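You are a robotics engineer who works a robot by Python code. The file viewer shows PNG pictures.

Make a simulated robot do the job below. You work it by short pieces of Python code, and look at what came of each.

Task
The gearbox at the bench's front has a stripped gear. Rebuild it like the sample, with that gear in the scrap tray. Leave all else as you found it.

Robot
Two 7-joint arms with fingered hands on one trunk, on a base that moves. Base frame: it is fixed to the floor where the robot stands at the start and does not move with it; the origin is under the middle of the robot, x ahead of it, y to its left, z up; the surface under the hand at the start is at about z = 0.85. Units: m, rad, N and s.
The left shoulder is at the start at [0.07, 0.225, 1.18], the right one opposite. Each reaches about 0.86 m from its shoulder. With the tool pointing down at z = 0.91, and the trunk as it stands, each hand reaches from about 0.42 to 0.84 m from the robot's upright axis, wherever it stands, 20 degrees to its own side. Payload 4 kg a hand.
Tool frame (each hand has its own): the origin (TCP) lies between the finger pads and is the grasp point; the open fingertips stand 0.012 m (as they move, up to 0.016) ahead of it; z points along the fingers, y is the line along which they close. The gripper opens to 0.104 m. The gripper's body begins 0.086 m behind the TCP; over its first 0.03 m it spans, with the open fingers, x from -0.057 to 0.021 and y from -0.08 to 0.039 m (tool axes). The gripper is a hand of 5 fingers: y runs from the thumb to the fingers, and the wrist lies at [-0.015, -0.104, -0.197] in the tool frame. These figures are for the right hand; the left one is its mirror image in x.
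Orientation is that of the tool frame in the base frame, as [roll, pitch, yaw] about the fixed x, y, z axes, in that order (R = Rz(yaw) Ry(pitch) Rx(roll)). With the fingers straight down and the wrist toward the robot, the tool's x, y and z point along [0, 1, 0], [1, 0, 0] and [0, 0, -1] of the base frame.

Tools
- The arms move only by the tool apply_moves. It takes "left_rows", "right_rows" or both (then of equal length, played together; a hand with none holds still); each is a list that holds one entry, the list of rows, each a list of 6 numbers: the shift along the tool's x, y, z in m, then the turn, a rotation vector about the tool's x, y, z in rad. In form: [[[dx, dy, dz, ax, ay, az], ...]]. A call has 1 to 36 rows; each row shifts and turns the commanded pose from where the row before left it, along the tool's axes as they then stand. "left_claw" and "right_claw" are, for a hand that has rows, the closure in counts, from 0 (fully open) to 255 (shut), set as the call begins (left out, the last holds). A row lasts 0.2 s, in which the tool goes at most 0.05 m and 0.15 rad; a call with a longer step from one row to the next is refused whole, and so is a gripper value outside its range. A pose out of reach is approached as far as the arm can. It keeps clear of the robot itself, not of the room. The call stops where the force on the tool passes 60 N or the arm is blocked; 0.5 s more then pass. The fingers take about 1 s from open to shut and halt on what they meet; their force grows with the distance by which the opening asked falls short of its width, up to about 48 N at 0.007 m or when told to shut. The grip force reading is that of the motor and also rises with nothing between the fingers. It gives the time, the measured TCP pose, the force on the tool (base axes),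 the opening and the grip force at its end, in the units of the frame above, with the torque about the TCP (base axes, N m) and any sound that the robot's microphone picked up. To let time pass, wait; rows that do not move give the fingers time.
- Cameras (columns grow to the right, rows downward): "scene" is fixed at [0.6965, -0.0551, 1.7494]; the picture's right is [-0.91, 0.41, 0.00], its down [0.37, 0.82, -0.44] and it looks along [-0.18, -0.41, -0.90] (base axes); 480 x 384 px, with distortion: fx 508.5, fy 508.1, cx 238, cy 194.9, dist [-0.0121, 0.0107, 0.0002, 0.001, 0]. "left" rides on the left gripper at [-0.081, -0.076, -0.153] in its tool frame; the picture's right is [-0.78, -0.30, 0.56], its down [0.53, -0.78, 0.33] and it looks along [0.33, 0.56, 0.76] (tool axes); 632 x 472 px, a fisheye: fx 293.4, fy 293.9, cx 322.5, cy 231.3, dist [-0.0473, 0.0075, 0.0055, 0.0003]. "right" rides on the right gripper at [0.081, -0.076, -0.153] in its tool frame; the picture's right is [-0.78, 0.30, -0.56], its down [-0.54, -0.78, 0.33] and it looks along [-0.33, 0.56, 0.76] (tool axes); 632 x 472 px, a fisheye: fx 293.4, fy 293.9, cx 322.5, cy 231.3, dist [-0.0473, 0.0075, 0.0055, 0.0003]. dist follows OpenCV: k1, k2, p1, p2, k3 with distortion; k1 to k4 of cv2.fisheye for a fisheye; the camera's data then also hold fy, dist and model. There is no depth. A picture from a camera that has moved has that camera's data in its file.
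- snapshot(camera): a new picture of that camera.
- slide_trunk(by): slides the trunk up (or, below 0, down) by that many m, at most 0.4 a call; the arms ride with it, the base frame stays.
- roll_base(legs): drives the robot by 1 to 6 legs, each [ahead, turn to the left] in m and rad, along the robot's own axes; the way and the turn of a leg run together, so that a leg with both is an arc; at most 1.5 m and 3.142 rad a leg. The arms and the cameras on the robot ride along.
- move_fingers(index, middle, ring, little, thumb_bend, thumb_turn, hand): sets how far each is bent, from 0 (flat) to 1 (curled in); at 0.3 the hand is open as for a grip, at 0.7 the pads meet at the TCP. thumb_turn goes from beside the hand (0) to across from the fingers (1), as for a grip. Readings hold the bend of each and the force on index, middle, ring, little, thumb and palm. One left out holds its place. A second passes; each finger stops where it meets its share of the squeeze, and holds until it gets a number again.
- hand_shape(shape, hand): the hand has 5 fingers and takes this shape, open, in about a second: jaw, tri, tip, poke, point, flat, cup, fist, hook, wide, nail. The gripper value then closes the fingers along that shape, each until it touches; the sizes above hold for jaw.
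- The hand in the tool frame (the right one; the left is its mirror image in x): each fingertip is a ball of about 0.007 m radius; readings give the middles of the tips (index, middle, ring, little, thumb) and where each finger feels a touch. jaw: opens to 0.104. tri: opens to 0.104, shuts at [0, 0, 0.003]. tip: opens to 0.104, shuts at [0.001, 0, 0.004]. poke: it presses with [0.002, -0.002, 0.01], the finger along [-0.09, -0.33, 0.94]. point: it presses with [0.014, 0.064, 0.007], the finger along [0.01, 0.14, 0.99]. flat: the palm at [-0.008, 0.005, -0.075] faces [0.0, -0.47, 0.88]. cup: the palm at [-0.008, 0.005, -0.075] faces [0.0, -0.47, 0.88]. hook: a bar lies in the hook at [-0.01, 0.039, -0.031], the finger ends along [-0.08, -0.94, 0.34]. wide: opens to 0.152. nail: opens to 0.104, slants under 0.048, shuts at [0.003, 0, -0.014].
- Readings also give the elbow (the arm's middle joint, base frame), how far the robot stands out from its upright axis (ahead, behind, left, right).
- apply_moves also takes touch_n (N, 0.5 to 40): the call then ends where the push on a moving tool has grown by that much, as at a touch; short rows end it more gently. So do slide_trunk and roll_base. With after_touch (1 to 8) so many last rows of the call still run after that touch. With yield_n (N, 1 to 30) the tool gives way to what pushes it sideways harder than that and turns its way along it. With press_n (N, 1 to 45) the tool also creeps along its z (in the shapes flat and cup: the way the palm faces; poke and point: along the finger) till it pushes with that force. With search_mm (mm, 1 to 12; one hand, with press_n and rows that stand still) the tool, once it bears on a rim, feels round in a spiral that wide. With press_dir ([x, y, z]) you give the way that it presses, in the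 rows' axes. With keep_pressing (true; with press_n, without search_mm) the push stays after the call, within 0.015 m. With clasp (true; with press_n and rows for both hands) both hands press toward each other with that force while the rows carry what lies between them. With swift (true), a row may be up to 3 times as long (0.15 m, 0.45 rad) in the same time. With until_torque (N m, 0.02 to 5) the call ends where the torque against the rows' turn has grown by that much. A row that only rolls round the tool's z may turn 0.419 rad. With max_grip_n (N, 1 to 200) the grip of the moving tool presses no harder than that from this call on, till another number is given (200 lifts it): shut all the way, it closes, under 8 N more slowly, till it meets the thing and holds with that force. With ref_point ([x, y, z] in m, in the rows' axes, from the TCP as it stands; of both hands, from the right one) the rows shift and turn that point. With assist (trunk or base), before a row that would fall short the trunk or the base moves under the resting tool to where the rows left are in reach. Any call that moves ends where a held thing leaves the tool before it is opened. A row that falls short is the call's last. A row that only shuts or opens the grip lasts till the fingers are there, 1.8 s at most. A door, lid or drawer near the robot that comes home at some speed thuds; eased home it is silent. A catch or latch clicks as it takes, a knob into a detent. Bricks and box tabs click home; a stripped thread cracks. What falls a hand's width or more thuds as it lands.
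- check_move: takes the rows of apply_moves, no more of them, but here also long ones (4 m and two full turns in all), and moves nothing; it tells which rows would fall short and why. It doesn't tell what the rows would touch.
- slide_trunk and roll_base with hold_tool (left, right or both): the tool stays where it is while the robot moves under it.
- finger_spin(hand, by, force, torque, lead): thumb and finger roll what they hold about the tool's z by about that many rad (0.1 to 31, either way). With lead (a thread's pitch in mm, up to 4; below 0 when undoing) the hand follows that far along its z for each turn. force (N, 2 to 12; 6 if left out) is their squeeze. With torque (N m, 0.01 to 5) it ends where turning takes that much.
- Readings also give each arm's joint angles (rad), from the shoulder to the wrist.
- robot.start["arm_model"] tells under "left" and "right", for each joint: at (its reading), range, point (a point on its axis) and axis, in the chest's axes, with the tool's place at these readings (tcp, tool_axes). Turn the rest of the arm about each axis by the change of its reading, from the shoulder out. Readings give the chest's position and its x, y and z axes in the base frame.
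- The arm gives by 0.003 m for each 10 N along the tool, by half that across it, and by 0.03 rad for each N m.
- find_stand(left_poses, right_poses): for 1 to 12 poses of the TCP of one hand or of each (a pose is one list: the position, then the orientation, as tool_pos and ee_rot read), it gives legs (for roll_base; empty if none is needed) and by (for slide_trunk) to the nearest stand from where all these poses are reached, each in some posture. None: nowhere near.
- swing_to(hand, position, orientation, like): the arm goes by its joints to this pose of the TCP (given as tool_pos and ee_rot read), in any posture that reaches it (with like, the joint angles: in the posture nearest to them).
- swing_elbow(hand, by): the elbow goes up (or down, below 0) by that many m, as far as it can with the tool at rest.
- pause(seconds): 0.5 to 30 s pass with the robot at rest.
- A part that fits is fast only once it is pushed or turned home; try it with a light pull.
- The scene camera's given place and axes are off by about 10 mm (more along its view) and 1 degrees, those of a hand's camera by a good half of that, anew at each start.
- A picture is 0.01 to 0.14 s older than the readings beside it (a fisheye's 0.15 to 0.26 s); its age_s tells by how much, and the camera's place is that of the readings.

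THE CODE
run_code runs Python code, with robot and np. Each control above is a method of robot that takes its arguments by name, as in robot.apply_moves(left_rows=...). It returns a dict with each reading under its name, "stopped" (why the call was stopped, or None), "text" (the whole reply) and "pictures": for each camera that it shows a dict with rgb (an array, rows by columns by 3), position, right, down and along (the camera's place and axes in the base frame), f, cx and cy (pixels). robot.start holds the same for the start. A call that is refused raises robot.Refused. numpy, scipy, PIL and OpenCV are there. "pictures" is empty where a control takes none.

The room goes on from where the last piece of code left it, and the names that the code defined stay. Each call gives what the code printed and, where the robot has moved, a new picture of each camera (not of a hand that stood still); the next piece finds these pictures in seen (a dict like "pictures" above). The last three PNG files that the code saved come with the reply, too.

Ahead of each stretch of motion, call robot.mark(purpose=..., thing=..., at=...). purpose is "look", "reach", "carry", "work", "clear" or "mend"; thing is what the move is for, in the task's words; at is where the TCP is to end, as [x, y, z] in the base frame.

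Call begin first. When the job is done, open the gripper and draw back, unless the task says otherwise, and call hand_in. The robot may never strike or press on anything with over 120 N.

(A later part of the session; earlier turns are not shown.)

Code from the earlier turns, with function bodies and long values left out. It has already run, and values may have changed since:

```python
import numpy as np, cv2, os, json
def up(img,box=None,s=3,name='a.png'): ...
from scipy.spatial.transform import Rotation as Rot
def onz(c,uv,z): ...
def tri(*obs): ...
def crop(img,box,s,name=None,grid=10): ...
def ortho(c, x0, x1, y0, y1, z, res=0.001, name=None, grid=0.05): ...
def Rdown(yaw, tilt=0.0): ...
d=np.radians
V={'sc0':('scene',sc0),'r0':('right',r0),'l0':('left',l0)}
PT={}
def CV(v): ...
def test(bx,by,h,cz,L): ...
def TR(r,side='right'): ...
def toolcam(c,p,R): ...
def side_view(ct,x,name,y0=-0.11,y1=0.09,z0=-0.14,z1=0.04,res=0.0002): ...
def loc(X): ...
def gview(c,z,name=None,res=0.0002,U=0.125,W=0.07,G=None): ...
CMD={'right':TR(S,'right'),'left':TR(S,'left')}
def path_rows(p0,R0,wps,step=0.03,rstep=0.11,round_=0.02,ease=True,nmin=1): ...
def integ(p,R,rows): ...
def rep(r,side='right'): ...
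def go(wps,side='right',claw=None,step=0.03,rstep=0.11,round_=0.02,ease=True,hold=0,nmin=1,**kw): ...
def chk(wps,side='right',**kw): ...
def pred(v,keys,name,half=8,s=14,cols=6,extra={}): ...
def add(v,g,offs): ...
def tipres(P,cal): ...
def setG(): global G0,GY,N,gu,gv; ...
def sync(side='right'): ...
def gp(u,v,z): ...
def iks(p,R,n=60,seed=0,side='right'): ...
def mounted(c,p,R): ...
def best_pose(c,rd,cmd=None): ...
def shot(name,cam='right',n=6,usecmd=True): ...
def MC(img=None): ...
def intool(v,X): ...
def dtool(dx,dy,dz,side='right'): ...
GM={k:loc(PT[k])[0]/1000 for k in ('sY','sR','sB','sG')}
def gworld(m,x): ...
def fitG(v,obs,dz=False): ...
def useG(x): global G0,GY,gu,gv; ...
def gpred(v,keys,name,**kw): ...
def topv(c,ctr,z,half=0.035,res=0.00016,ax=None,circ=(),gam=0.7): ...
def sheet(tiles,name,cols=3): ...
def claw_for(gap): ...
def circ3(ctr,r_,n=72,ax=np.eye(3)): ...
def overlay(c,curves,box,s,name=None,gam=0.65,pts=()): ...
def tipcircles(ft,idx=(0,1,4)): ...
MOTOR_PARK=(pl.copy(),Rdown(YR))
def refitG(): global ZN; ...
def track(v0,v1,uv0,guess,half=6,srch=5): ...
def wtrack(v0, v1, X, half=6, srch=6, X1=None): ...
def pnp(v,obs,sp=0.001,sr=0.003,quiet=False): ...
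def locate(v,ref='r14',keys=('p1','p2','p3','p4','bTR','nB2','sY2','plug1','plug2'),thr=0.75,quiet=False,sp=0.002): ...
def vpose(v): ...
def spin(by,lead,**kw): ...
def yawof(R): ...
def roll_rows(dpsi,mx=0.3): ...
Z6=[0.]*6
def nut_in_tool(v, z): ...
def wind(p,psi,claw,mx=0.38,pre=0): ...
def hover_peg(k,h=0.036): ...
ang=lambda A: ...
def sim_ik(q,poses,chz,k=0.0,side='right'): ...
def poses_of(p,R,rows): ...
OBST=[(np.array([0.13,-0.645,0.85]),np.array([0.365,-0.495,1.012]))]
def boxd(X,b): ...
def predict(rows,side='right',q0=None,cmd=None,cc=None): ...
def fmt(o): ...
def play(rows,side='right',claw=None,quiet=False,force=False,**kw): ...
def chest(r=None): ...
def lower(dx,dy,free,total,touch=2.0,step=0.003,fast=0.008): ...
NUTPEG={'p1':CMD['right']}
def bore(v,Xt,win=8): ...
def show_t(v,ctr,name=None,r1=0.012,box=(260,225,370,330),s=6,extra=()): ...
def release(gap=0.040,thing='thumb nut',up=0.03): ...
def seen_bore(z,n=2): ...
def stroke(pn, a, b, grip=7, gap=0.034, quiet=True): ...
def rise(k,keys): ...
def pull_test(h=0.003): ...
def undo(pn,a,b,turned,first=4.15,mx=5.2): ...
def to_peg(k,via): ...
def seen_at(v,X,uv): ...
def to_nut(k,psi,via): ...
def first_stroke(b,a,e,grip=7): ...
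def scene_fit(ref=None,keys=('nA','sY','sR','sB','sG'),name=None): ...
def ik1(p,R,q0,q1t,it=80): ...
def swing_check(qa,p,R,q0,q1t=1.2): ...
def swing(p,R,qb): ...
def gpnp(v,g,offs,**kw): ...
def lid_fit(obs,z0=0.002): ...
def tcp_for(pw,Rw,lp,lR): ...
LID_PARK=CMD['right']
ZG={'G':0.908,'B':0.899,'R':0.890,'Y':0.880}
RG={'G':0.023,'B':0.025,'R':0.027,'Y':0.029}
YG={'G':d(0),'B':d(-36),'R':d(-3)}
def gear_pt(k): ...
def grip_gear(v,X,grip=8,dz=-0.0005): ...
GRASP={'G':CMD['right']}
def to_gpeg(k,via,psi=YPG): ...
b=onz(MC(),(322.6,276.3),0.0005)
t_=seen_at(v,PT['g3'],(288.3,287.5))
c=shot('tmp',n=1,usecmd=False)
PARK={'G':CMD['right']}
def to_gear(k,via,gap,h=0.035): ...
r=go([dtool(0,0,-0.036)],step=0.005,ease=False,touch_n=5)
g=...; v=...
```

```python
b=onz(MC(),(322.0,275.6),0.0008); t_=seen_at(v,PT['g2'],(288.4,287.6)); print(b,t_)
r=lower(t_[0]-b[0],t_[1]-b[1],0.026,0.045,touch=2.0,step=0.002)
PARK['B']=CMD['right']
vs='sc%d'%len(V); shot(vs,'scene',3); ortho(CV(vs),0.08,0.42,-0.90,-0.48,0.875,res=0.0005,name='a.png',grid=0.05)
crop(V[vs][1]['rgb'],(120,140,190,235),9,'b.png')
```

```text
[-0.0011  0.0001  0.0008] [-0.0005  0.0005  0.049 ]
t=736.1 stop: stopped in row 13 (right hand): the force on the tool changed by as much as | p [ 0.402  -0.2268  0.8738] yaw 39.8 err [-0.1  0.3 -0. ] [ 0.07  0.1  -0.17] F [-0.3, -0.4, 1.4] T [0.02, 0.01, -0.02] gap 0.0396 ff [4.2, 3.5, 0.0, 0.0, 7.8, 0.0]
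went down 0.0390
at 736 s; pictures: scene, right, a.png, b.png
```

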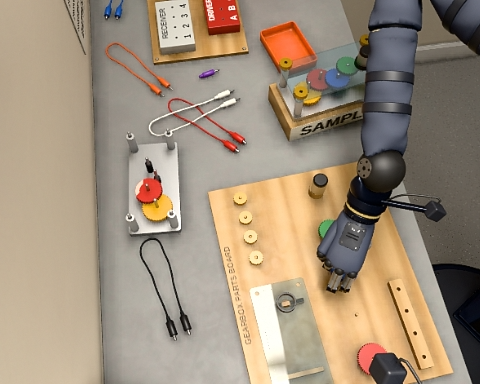

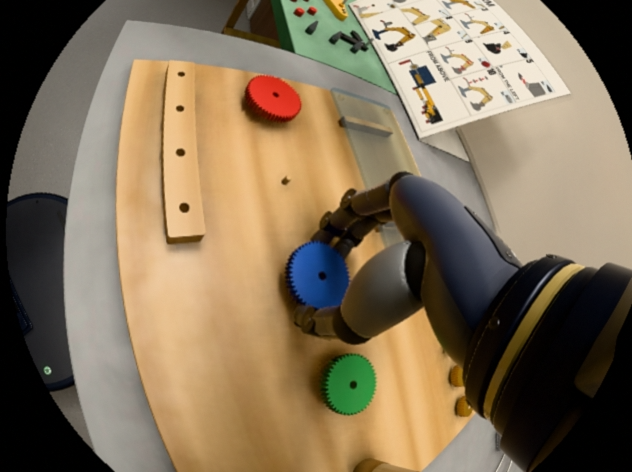

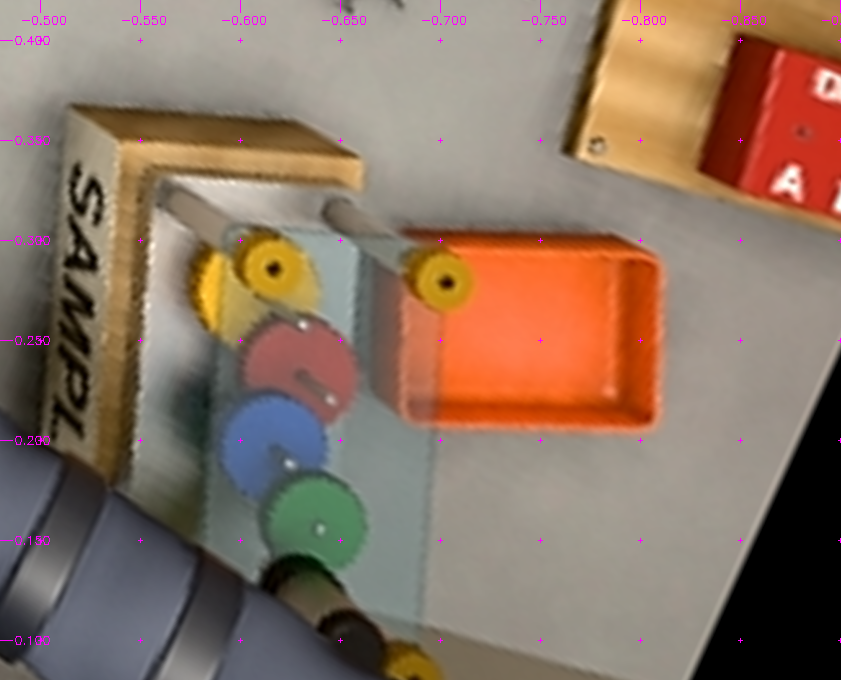

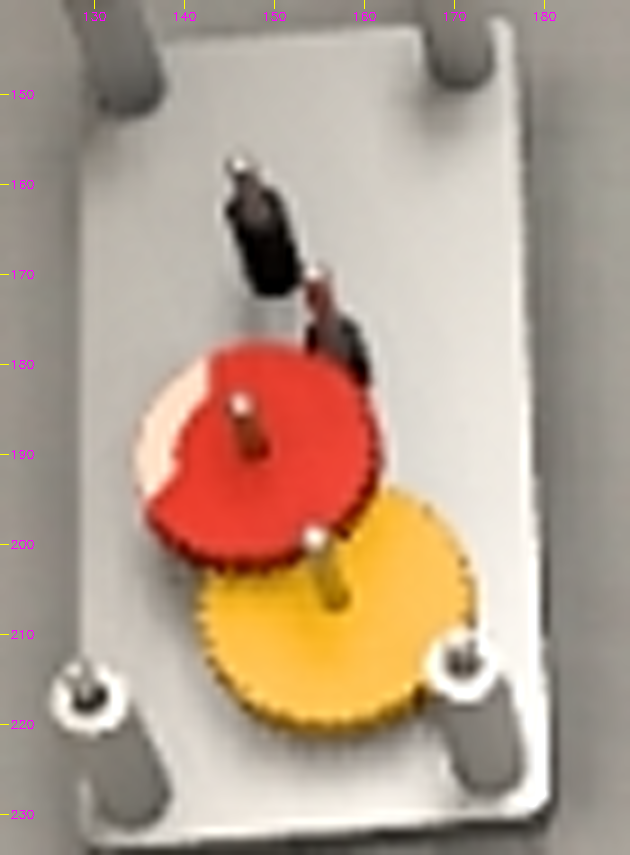

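```python
ms=onz(CV('sc0'),(366.3,51.3),1.008); print('sample motor',ms)
print(tri((CV('sc0'),(259.5,31)),(CV('r0'),(401,430.5))),tri((CV('sc7'),(316,57)),(CV('sc0'),(316,57))) if False else '')
OBST[:]=[(np.array([0.138,-0.638,0.85]),np.array([0.352,-0.515,0.984])),(np.r_[ms[:2]-0.015,0.85],np.r_[ms[:2]+0.015,1.012]),(np.array([0.30,-1.1,0.85]),np.array([0.54,-0.80,0.905]))]
release(0.064,'blue gear',0.04)
robot.mark(purpose='reach',thing='stripped gear',at=[float(x) for x in gear_pt('R')])
v=to_gear('R',[dtool(0,0,-0.045),(np.array([0.52,-0.34,0.965]),Rdown(d(15)))],0.065,h=0.04)
g=gpred(v,['tC','tD','sY','sR','sB','sG'],'a.png'); print(g)
overlay(CV(v),[circ3(gear_pt(k),RG[k]) for k in 'RY'],(170,180,400,380),4,'b.png')
TRAY=np.array([0.254,-0.748,0.855])
for ps in (-50,-65,-80):
    wps=[(CMD['right'][0]+[0,0,0.03],CMD['right'][1]),(np.array([0.45,-0.70,1.0]),Rdown(d(ps*0.7))),(TRAY+[0,0,0.13],Rdown(d(ps))),(TRAY+[0,0,0.02],Rdown(d(ps)))]
    o=predict(path_rows(*CMD['right'],wps)); print(ps,fmt(o),o['elbow'])
```

```text
sample motor [ 0.1877 -0.563   1.008 ]
(array([ 0.2925, -0.8093,  0.8743]), [np.float64(0.0012926744743269676), np.float64(0.0012926744743269696)]) 
clr 0.124 wall 0.056 err 0.0000 ez 1.21 mg 0.11(j4) dq 0.06 q [ 1.12  1.38 -1.54  1.08  1.72 -0.52 -0.03]
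t=742.3 stop: None | p [ 0.6687 -0.5196  0.9285] yaw -3.1 err [-0.6  0.2 -1.5] [ 0.    0.03 -0.08] F [0.3, -0.2, -0.2] T [-0.01, -0.01, -0.01] gap 0.0656 ff [0.0, 0.1, 0.0, 0.0, 0.1, 0.0]
[1.15, 1.429, -1.464, 1.14, 1.639, -0.621, 0.017] [0.2674, -0.4956, 1.2174]
{'tC': (np.float64(281.2), np.float64(181.5)), 'tD': (np.float64(206.9), np.float64(247.3)), 'sY': (np.float64(265.0), np.float64(261.3)), 'sR': (np.float64(308.7), np.float64(279.8)), 'sB': (np.float64(325.6), np.float64(322.5)), 'sG': (np.float64(358.4), np.float64(330.3))}
-50 clr 0.014 wall 0.057 err 0.0000 ez 1.22 mg 0.18(j2) dq 0.03 q [ 1.38  2.26 -2.17  1.43  1.44 -0.24  0.53] [ 0.0064 -0.507   1.2693]
-65 clr 0.015 wall 0.057 err 0.0000 ez 1.22 mg 0.19(j2) dq 0.04 q [ 1.42  2.26 -2.14  1.5   0.96 -0.45  1.18] [ 0.0031 -0.5063  1.2611]
-80 clr 0.012 wall 0.057 err 0.0000 ez 1.22 mg 0.23(j2) dq 0.05 q [ 1.38  2.21 -2.12  1.53  0.85 -0.64  1.56] [ 0.0212 -0.5125  1.2678]
at 742 s; pictures: scene, right, a.png, b.png
```

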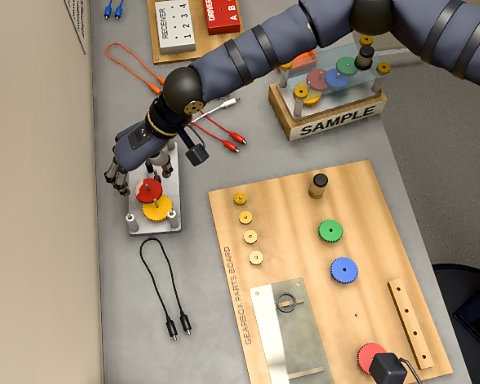

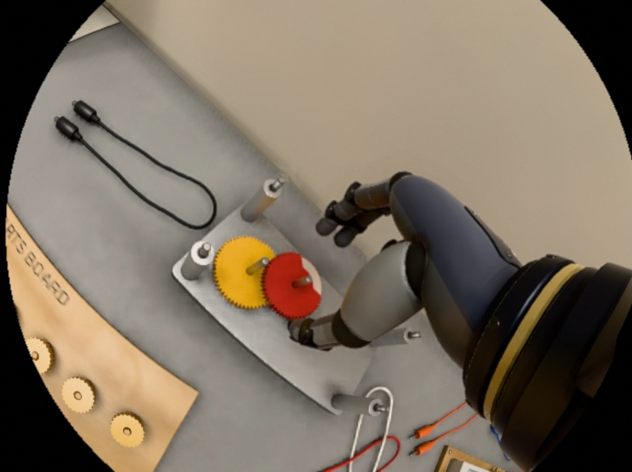

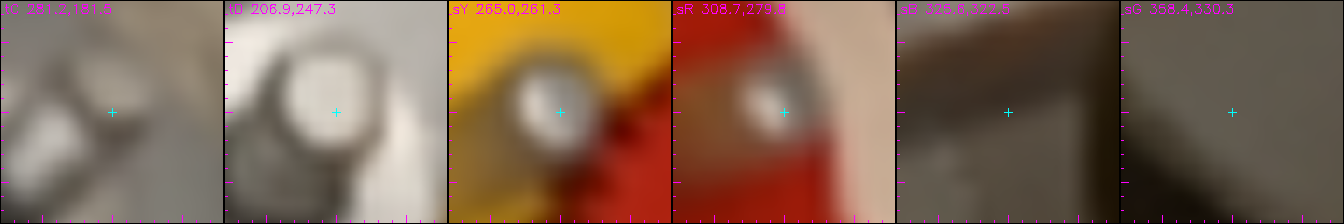

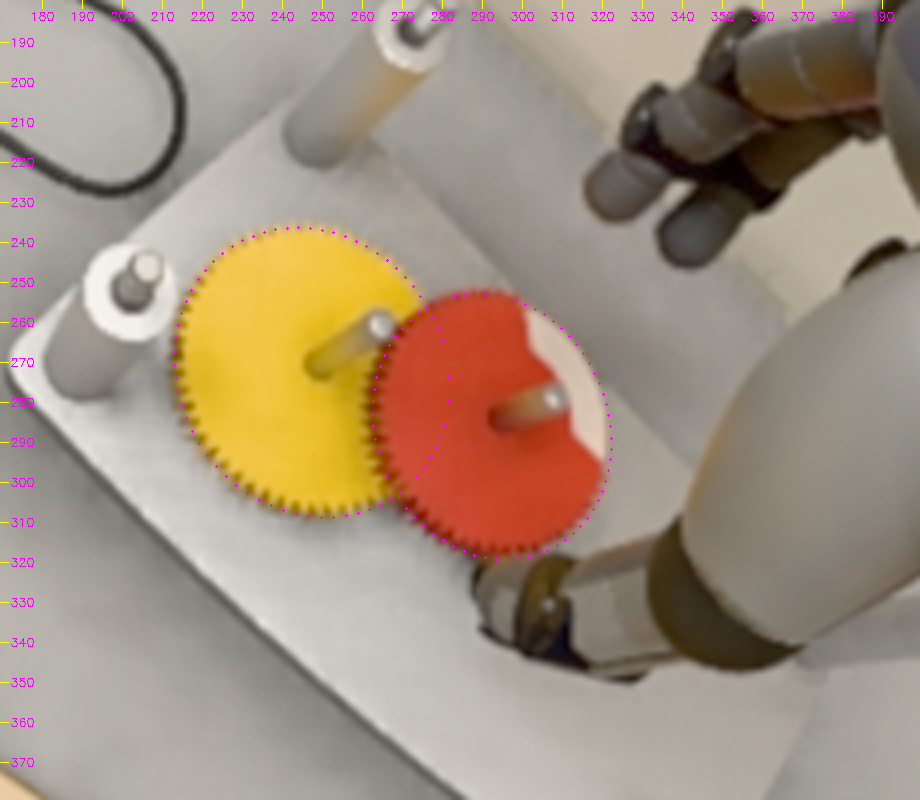

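```python
gpnp(v,g,{'tC':(-.1,-1.9),'tD':(-.6,-1),'sY':(-.4,-.5),'sR':(-.6,-.6)}); VR0=v
r=grip_gear(v,gear_pt('R'),dz=-0.0008)
GRASP['R']=CMD['right']
TRAY=np.array([0.251,-0.757,0.855]); YT=d(-58)
robot.mark(purpose='carry',thing='stripped gear',at=[float(x) for x in TRAY+[0,0,0.022]])
r=go([dtool(0,0,-0.046)],step=0.006,ease=False,touch_n=5); print([r['right_fingertips'][i] for i in (0,1,4)],r.get('right_touch'))
wps=[(CMD['right'][0]+[-0.005,-0.005,0.035],CMD['right'][1]),(np.array([0.56,-0.62,0.99]),Rdown(d(-20))),(np.array([0.42,-0.735,1.0]),Rdown(d(-42))),(TRAY+[0.01,-0.005,0.125],Rdown(YT)),(TRAY+[0,0,0.075],Rdown(YT))]
for dz in (0.035,0.022): print(fmt(predict(path_rows(*CMD['right'],wps+[(TRAY+[0,0,dz],Rdown(YT))]))))
if not r['stopped']:
    r=go(wps,step=0.028,hold=2); print(r['right_joint angles'],r['right_elbow'])
    v='r%d'%len(V); shot(v,n=2,usecmd=False); up(V[v][1]['rgb'],None,2,'a.png')
```

```text
r62 dv [ 0.3 -0.4 -1.1 -2.   1.  -0.2] res [-0.1  0.7 -0.2 -0.  -0.  -0.4  0.4 -0.1]
gear in tool [0.0006 0.     0.0379]
t=744.3 stop: None | p [ 0.6694 -0.5183  0.8921] yaw -3.1 err [ 0.2  0.9 -0.8] [ 0.12  0.03 -0.08] F [0.2, -0.3, 0.5] T [-0.03, 0.01, 0.03] gap 0.0656 ff [0.0, 0.0, 0.1, 0.0, 0.0, 0.0]
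t=746.6 stop: None | p [ 0.6697 -0.5182  0.892 ] yaw -3.1 err [ 0.5  1.  -0.9] [ 0.11 -0.1  -0.08] F [0.9, -0.8, 0.6] T [0.04, -0.02, 0.02] gap 0.0446 ff [4.0, 4.6, 0.0, 0.0, 7.5, 0.0]
[[0.0091, 0.0292, 0.004], [-0.0088, 0.028, 0.004], [-0.0005, -0.0312, 0.0034]] [[0.0066, 0.0242, 0.0045], [-0.0071, 0.0243, 0.0033], None, None, [0.0004, -0.0264, 0.0023]]
t=749.0 stop: None | p [ 0.6695 -0.5197  0.9385] yaw -3.1 err [ 0.3 -0.5 -0.4] [ 0.12  0.03 -0.08] F [0.0, 0.5, -1.0] T [0.01, -0.01, 0.02] gap 0.044 ff [3.7, 4.0, 0.0, 0.0, 7.9, 0.0]
[[0.0088, 0.0279, 0.0036], [-0.0088, 0.028, 0.004], [-0.0005, -0.0312, 0.0034]] [[0.0078, 0.0229, 0.0037], [-0.0071, 0.0223, 0.0045], None, None, [0.0002, -0.0274, 0.0033]]
clr 0.020 wall 0.058 err 0.0000 ez 1.22 mg 0.24(j2) dq 0.03 q [ 1.29  2.24 -2.11  1.46  1.23 -0.29  0.91]
clr 0.017 wall 0.058 err 0.0000 ez 1.22 mg 0.24(j2) dq 0.03 q [ 1.33  2.23 -2.16  1.43  1.18 -0.28  0.94]
t=754.7 stop: None | p [ 0.2494 -0.7568  0.9298] yaw -57.9 err [-1.6  0.2 -0.2] [0.14 0.16 0.09] F [0.4, -0.6, -0.5] T [-0.01, -0.01, 0.02] gap 0.0438 ff [3.9, 4.3, 0.0, 0.1, 8.3, 0.0]
[1.283, 2.332, -1.976, 1.513, 1.349, -0.41, 0.728] [-0.011, -0.4961, 1.2955]
at 755 s; pictures: scene, right, a.png
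```

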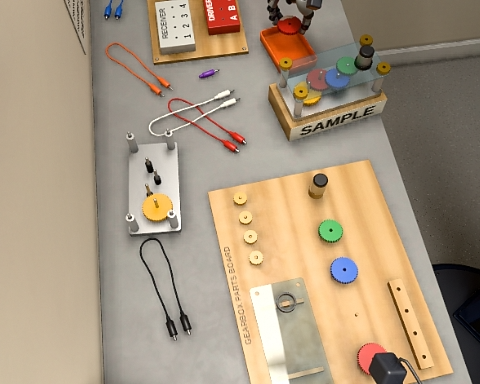

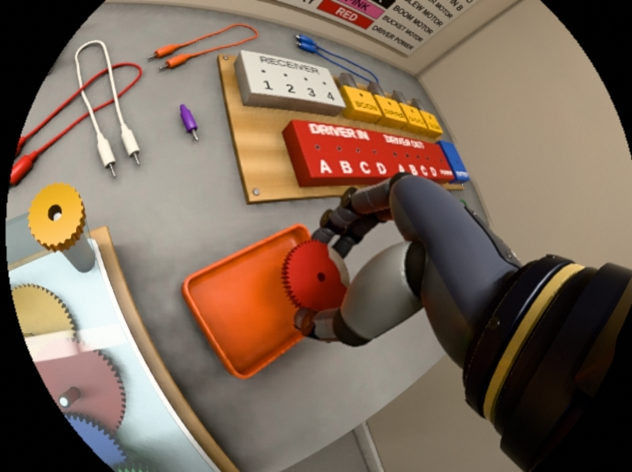

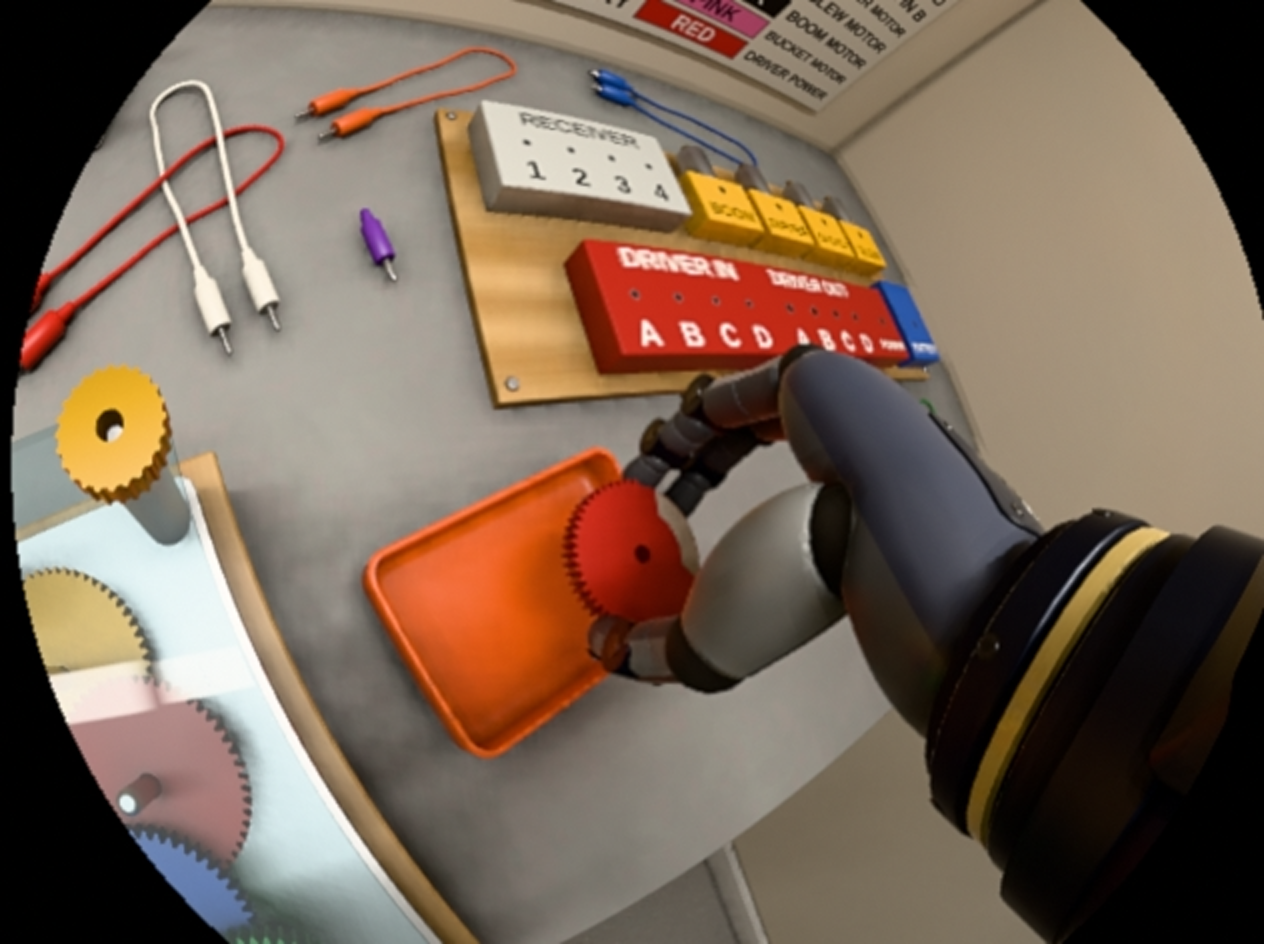

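```python
cs=onz(CV(v),[(302,223),(180,285),(241,382)],0.874); print(cs,(cs[0]+cs[2])/2)
ctr=(cs[0]+cs[2])/2; tgt=np.r_[ctr[0]+0.001,ctr[1]-0.008,0.0]
p,R=CMD['right']
rows=path_rows(p,R,[(np.r_[tgt[:2],0.905],R),(np.r_[tgt[:2],0.888],R)],0.012,0.1,0,False)+path_rows(np.r_[tgt[:2],0.888],R,[(np.r_[tgt[:2],0.868],R)],0.004,0.1,0,False)
print(fmt(predict(rows)))
r=play(rows,touch_n=2.0,force=predict(rows)['clr']>0.010)
```

```text
[[ 0.2914 -0.8088  0.874 ]
 [ 0.293  -0.6807  0.874 ]
 [ 0.2079 -0.6804  0.874 ]] [ 0.2496 -0.7446  0.874 ]
clr 0.008 wall 0.403 err 0.0000 ez 1.26 mg 0.25(j2) dq 0.04 q [ 1.45  2.27 -2.17  1.44  1.13 -0.35  0.9 ]
Traceback (most recent call last):
  File "code96", line 7, in <module>
    r=play(rows,touch_n=2.0,force=predict(rows)['clr']>0.010)
  File "code54", line 26, in play
    if o['clr']<0.015 or o['wall']<0.006 or o['err']>0.003 or o['mg']<0.04: raise RuntimeError('not run: '+fmt(o))
                                                                            ^^^^^^^^^^^^^^^^^^^^^^^^^^^^^^^^^^^^^^
RuntimeError: not run: clr 0.008 wall 0.403 err 0.0000 ez 1.26 mg 0.25(j2) dq 0.04 q [ 1.45  2.27 -2.17  1.44  1.13 -0.35  0.9 ]
at 755 s; pictures: none, as the robot has not moved
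```

```python
R2=Rot.from_rotvec([d(7),0,0]).as_matrix()@R; print((R2@np.array([-0.015,-0.104,-0.197]))-(R@np.array([-0.015,-0.104,-0.197])))
tgt[1]=-0.757
rows=path_rows(p,R,[(np.r_[tgt[:2],0.905],R2),(np.r_[tgt[:2],0.888],R2)],0.012,0.06,0,False)+path_rows(np.r_[tgt[:2],0.888],R2,[(np.r_[tgt[:2],0.868],R2)],0.004,0.1,0,False)
print(fmt(predict(rows)))
r=play(rows,touch_n=2.0); print(r.get('right_touch'))
```

```text
[ 0.     -0.0246  0.0083]
clr 0.019 wall 0.401 err 0.0000 ez 1.25 mg 0.25(j2) dq 0.08 q [ 1.48  2.23 -2.16  1.31  1.65 -0.42  0.42]
t=758.1 stop: stopped in row 9 (right hand): the force on the tool changed by as much as  | p [ 0.2503 -0.7567  0.8721] yaw -57.6 err [-0.3  0.3 -0.1] [-0.55 -0.1   0.19] F [-1.4, 0.6, -0.7] T [-0.01, 0.03, 0.0] gap 0.0442 ff [4.2, 4.4, 0.0, 0.0, 8.5, 0.1]
[[0.0076, 0.0232, 0.0044], [-0.0072, 0.0236, 0.0039], None, None, [0.0001, -0.0262, 0.0031]]
at 758 s; pictures: scene, right
```

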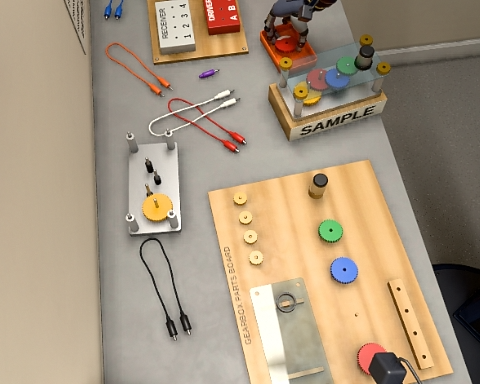

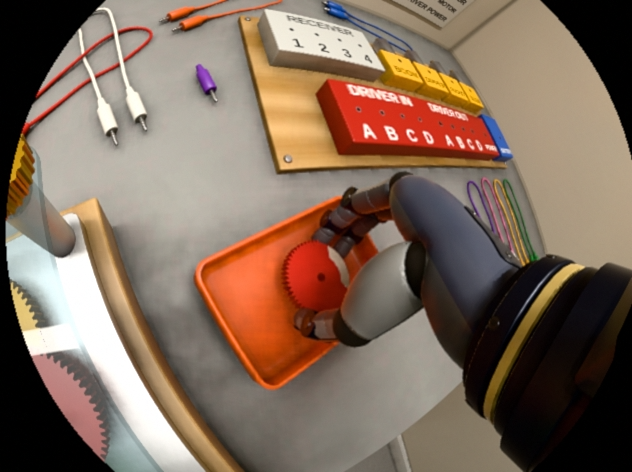

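```python
import types
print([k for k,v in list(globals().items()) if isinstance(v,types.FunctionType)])
print(GRASP, PARK, ZG, RG, YG)
print(LID_PARK, MOTOR_PARK, NUTPEG)
from PIL import Image
s=robot.snapshot(camera='scene')['pictures']['scene']; Image.fromarray(s['rgb']).resize((1440,1152),Image.LANCZOS).save('a.png')
s=robot.snapshot(camera='right')['pictures']['right']; Image.fromarray(s['rgb']).resize((1264,944),Image.LANCZOS).save('b.png')
```

```text
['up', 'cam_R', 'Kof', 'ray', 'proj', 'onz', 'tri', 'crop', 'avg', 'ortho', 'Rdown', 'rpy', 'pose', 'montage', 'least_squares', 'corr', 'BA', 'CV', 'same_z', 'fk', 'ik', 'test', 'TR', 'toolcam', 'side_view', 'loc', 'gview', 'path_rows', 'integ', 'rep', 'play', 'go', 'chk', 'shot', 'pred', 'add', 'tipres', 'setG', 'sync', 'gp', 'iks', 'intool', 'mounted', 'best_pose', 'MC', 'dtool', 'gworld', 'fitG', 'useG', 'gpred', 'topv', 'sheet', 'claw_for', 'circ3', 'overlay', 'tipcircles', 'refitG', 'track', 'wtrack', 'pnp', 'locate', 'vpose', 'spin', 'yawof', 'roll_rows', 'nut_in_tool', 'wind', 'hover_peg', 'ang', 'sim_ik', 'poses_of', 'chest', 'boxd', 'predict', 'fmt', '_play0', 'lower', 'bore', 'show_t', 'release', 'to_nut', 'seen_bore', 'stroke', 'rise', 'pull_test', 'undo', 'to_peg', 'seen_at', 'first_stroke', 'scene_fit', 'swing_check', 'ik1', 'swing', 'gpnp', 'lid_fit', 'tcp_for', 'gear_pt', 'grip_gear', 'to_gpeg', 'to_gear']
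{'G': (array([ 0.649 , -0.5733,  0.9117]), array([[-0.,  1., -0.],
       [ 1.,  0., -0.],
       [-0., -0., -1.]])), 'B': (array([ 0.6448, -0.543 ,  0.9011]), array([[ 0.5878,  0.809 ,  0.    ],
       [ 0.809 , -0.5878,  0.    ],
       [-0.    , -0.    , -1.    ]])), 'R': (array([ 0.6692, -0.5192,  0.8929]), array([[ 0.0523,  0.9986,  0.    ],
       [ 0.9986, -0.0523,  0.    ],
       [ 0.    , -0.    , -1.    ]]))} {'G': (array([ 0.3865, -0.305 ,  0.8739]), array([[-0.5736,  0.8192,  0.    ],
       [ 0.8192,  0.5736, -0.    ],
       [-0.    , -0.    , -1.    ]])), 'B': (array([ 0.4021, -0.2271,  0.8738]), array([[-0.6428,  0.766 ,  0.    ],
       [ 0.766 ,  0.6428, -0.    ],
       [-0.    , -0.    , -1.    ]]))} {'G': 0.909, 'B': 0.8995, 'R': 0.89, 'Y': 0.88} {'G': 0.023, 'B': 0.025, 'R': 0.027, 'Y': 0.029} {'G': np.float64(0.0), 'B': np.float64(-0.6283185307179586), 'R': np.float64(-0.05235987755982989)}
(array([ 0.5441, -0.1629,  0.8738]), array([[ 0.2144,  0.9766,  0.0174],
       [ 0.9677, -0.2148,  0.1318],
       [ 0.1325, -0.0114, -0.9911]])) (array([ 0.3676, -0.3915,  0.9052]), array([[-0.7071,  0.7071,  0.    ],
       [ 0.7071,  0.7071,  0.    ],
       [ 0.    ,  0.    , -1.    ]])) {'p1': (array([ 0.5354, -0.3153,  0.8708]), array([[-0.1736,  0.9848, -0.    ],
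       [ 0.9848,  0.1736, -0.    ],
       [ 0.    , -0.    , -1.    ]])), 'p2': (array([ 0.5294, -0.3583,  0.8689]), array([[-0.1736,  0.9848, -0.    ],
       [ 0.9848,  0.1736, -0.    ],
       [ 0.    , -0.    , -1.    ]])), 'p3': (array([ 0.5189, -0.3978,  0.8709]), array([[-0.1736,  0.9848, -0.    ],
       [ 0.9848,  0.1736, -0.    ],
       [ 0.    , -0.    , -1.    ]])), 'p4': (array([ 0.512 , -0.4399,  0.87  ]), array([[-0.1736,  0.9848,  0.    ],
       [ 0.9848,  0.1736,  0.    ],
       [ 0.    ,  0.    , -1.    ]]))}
at 758 s; pictures: a.png, b.png
```

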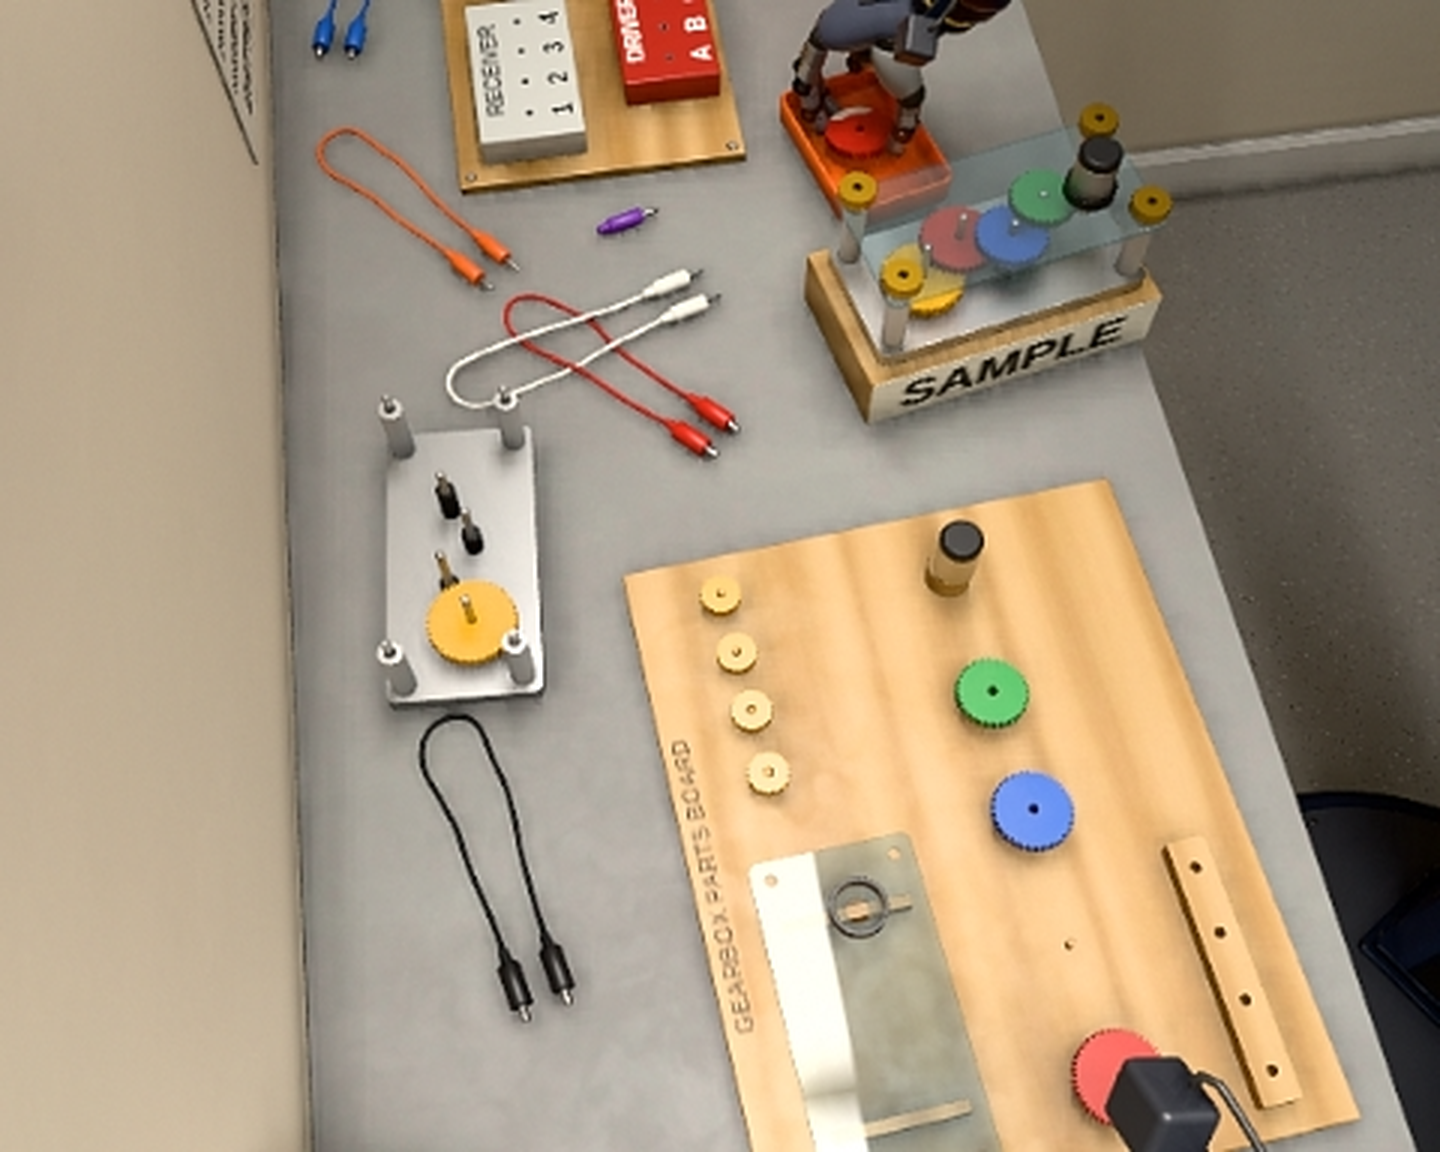

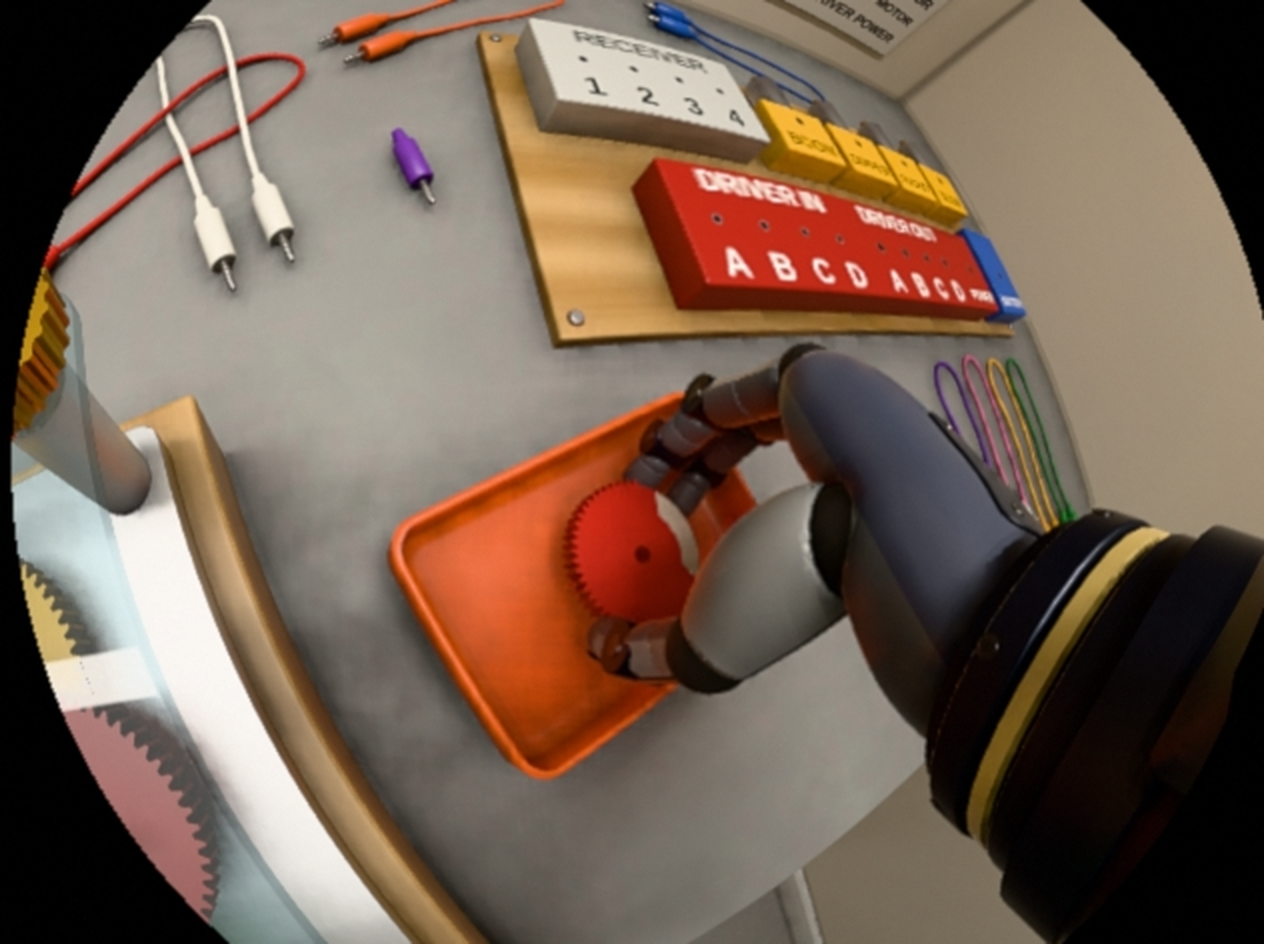

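```python
print(OBST)
p,R=CMD['right']; X=PT['spare']
for ps in [35,45,55,65]:
    wps=[(p+[0,0,0.06],R),(np.r_[p[:2]+[0.01,0],0.99],R),(np.array([0.42,-0.735,1.0]),Rdown(d(-45))),(np.array([0.52,-0.5,1.0]),Rdown(d(-5))),(np.array([0.47,-0.2,0.98]),Rdown(d(ps-12))),(X+[0,0,0.065],Rdown(d(ps))),(X+[0,0,0.035],Rdown(d(ps))),(X,Rdown(d(ps)))]
    rows=path_rows(p,R,wps,0.035,0.13,0.02); print(ps,len(rows),fmt(predict(rows)))
```

```text
[(array([ 0.138, -0.638,  0.85 ]), array([ 0.352, -0.515,  0.984])), (array([ 0.1727, -0.578 ,  0.85  ]), array([ 0.2027, -0.548 ,  1.012 ])), (array([ 0.3 , -1.1 ,  0.85]), array([ 0.54 , -0.8  ,  0.905]))]
35 38 clr 0.019 wall 0.209 err 0.0000 ez 1.14 mg 0.07(j4) dq 0.05 q [ 0.93  1.12 -1.55  2.32  0.39 -1.02  1.14]
45 38 clr 0.019 wall 0.209 err 0.0000 ez 1.15 mg 0.11(j4) dq 0.04 q [ 0.93  1.15 -1.52  2.29  0.51 -0.88  0.9 ]
55 38 clr 0.019 wall 0.209 err 0.0000 ez 1.15 mg 0.16(j4) dq 0.04 q [ 0.93  1.17 -1.49  2.24  0.68 -0.76  0.62]
65 38 clr 0.019 wall 0.209 err 0.0000 ez 1.16 mg 0.21(j4) dq 0.04 q [ 0.95  1.18 -1.49  2.2   0.9  -0.69  0.3 ]
at 758 s; pictures: none, as the robot has not moved
```

```python
p,R=CMD['right']; X=PT['spare']; YS=d(55)
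robot.mark(purpose='clear',thing='stripped gear',at=[float(p[0]+0.01),float(p[1]),0.99])
r=play([Z6],claw=claw_for(0.063),quiet=True); print(r['right_finger_gap'],r['right_wrist_force'],r['right_finger forces'])
r=go([(p+[0,0,0.06],R),(np.r_[p[:2]+[0.01,0],0.99],R)],step=0.025,round_=0.01,ease=False)
assert not r['stopped']
robot.mark(purpose='reach',thing='spare gear',at=[float(v) for v in X])
wps=[(np.array([0.42,-0.735,1.0]),Rdown(d(-45))),(np.array([0.52,-0.5,1.0]),Rdown(d(-5))),(np.array([0.47,-0.2,0.98]),Rdown(YS-d(12))),(X+[0,0,0.065],Rdown(YS)),(X+[0,0,0.035],Rdown(YS))]
r=go(wps,claw=claw_for(0.066),step=0.04,rstep=0.12,round_=0.025,hold=3); print(r['right_joint angles'],r['right_elbow'])
v='r%d'%len(V); shot(v,n=3,usecmd=False); t_=intool(v,X)[0]; print(v,t_)
show_t(v,t_,'a.png',r1=0.027,box=(240,190,380,330),s=6)
```

```text
0.0619 [0.2, 0.5, 0.5] [0.1, 0.2, 0.0, 0.0, 0.0, 0.0]
t=761.3 stop: None | p [ 0.2616 -0.7585  0.9869] yaw -57.7 err [ 1.  -1.5 -3.1] [0.2  0.1  0.12] F [-1.3, -0.7, 0.5] T [-0.01, 0.03, -0.02] gap 0.0619 ff [0.0, 0.0, 0.1, 0.0, 0.1, 0.1]
t=767.5 stop: None | p [ 0.4331 -0.0703  0.9075] yaw 55.0 err [-1.9  1.  -1.1] [ 0.04 -0.1  -0.04] F [-0.3, -0.1, -0.3] T [-0.02, 0.0, -0.03] gap 0.0647 ff [0.1, 0.1, 0.1, 0.0, 0.1, 0.0]
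[1.016, 1.21, -1.484, 2.313, 0.771, -0.82, 0.607] [0.3163, -0.461, 1.169]
r64 [-0.0006  0.0008  0.0336]
at 768 s; pictures: scene, right, a.png
```

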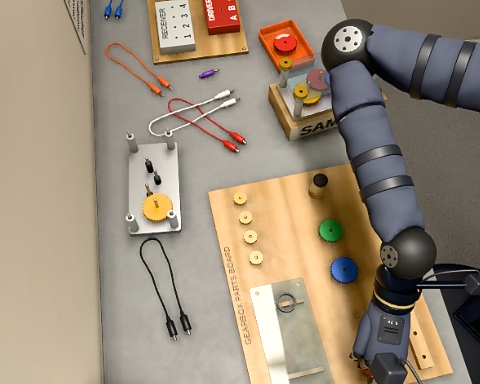

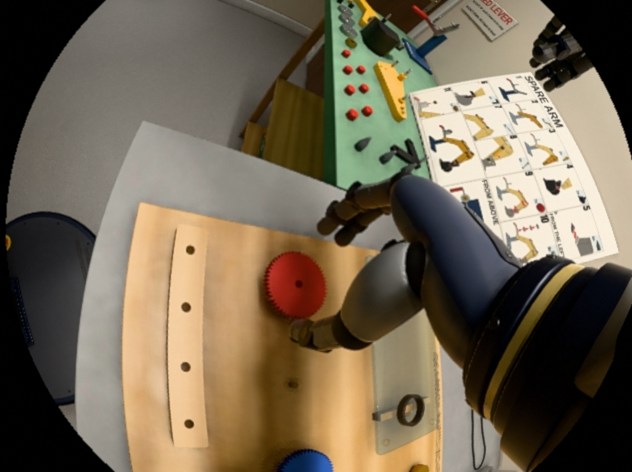

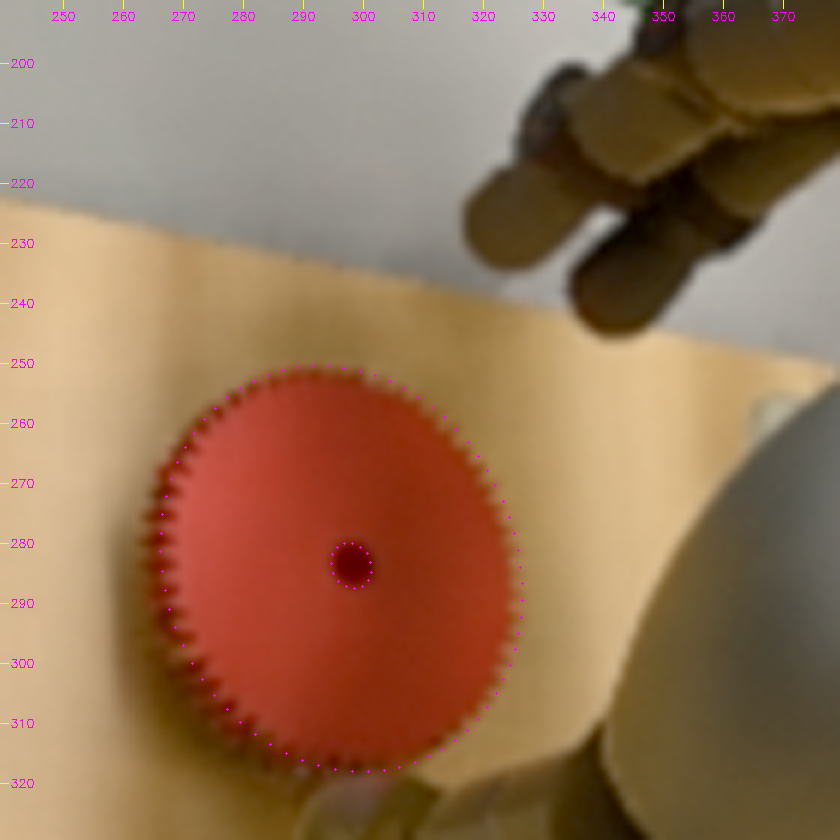

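```python
r=grip_gear(v,X); GRASP['S']=CMD['right']
v='r%d'%len(V); shot(v,n=3,usecmd=False); t_=intool(v,X)[0]; print(v,t_)
show_t(v,t_,'a.png',r1=0.027,box=(250,200,390,340),s=6)
```

```text
gear in tool [-0.0006  0.0008  0.0336]
t=769.2 stop: None | p [ 0.4351 -0.0711  0.8747] yaw 55.0 err [-0.8 -0.  -0.8] [ 0.04 -0.1  -0.04] F [1.4, -0.4, 0.6] T [-0.01, 0.01, -0.04] gap 0.0647 ff [0.0, 0.0, 0.1, 0.1, 0.1, 0.0]
t=771.2 stop: None | p [ 0.4355 -0.0711  0.8746] yaw 55.0 err [-0.4 -0.  -0.9] [ 0.04 -0.1  -0.04] F [0.3, -0.6, -0.1] T [0.0, 0.0, 0.0] gap 0.0441 ff [4.3, 3.4, 0.1, 0.1, 7.7, 0.0]
[[0.0095, 0.029, 0.0037], [-0.0084, 0.0282, 0.0033], [-0.0004, -0.0327, 0.0031]] [[0.0077, 0.0244, 0.0038], [-0.0077, 0.0234, 0.0033], None, None, [0.0, -0.0263, 0.0033]]
r65 [-0.0001 -0.0003  0.0007]
at 771 s; pictures: scene, right, a.png
```

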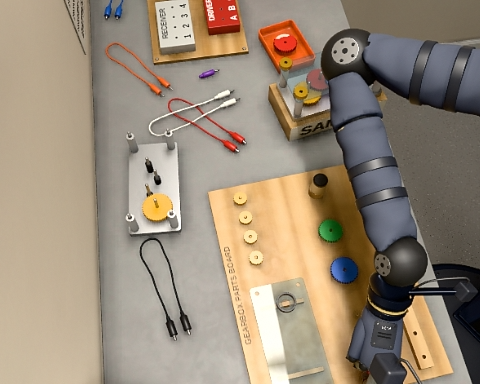

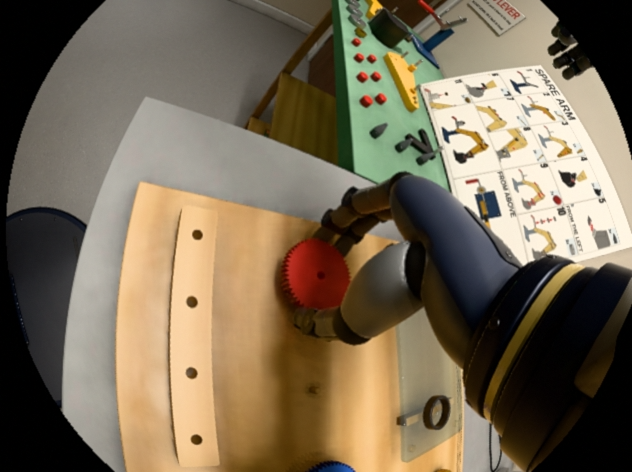

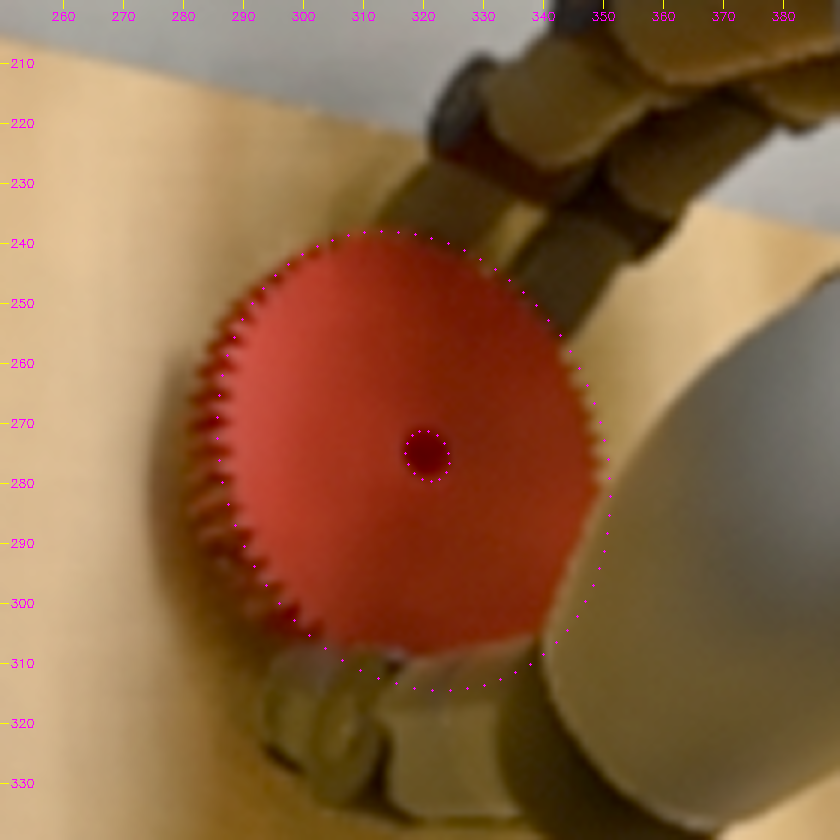

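```python
def to_shaft(k,via,psi,h=0.036,off=np.zeros(3)):
    X=gp(*GM['s'+k])+off; robot.mark(purpose='carry',thing={'R':'spare gear','B':'blue gear','G':'green gear'}[k],at=[float(X[0]),float(X[1]),float(ZG[k]+0.001)])
    p,R=CMD['right']
    r=go([(p+[0,0,0.018],R)],step=0.007,ease=False,quiet=True); print('lift',r['right_wrist_force'],r['stopped']); assert not r['stopped']
    wps=[(p+[0,0,0.05],R)]+via+[(X+[0,0,h+0.025],Rdown(psi)),(X+[0,0,h],Rdown(psi))]
    print(fmt(predict(path_rows(*CMD['right'],wps+[(np.r_[X[:2],ZG[k]],Rdown(psi))]))))
    r=go(wps,step=0.03,rstep=0.12,round_=0.02,hold=3); print(r['right_joint angles'],r['right_elbow'])
    v='r%d'%len(V); shot(v,n=4,usecmd=False); return v
v=to_shaft('R',[(np.array([0.50,-0.2,0.965]),Rdown(d(35))),(np.array([0.63,-0.46,0.978]),Rdown(d(2)))],YG['R'])
g=gpred(v,['sY','sR','sB','sG','tA','tB','tC','tD'],'a.png'); print(v,g)
show_t(v,np.array([0,0,0.0007]),'b.png',r1=0.027,box=(230,200,390,350),s=6,extra=[circ3(intool(v,gp(*GM['sR']))[0],0.0025,12)])
```

```text
lift [-0.2, 0.2, 0.4] None
clr 0.119 wall 0.056 err 0.0000 ez 1.17 mg 0.18(j4) dq 0.05 q [ 1.02  1.38 -1.41  1.08  1.68 -0.55 -0.02]
t=778.0 stop: None | p [ 0.6694 -0.5206  0.9463] yaw -2.9 err [ 0.1 -0.8 -1.9] [-0.01 -0.15  0.09] F [-0.4, 0.1, -0.3] T [-0.03, 0.01, 0.01] gap 0.0441 ff [4.3, 3.6, 0.0, 0.0, 7.7, 0.1]
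[1.026, 1.443, -1.258, 1.162, 1.585, -0.686, 0.026] [0.2638, -0.4993, 1.2146]
r66 {'sY': (np.float64(253.6), np.float64(267.2)), 'sR': (np.float64(295.1), np.float64(284.5)), 'sB': (np.float64(310.9), np.float64(324.7)), 'sG': (np.float64(343.0), np.float64(332.4)), 'tA': (np.float64(403.9), np.float64(337.3)), 'tB': (np.float64(369.6), np.float64(407.9)), 'tC': (np.float64(269.2), np.float64(192.2)), 'tD': (np.float64(199.0), np.float64(255.0))}
at 778 s; pictures: scene, right, a.png, b.png
```

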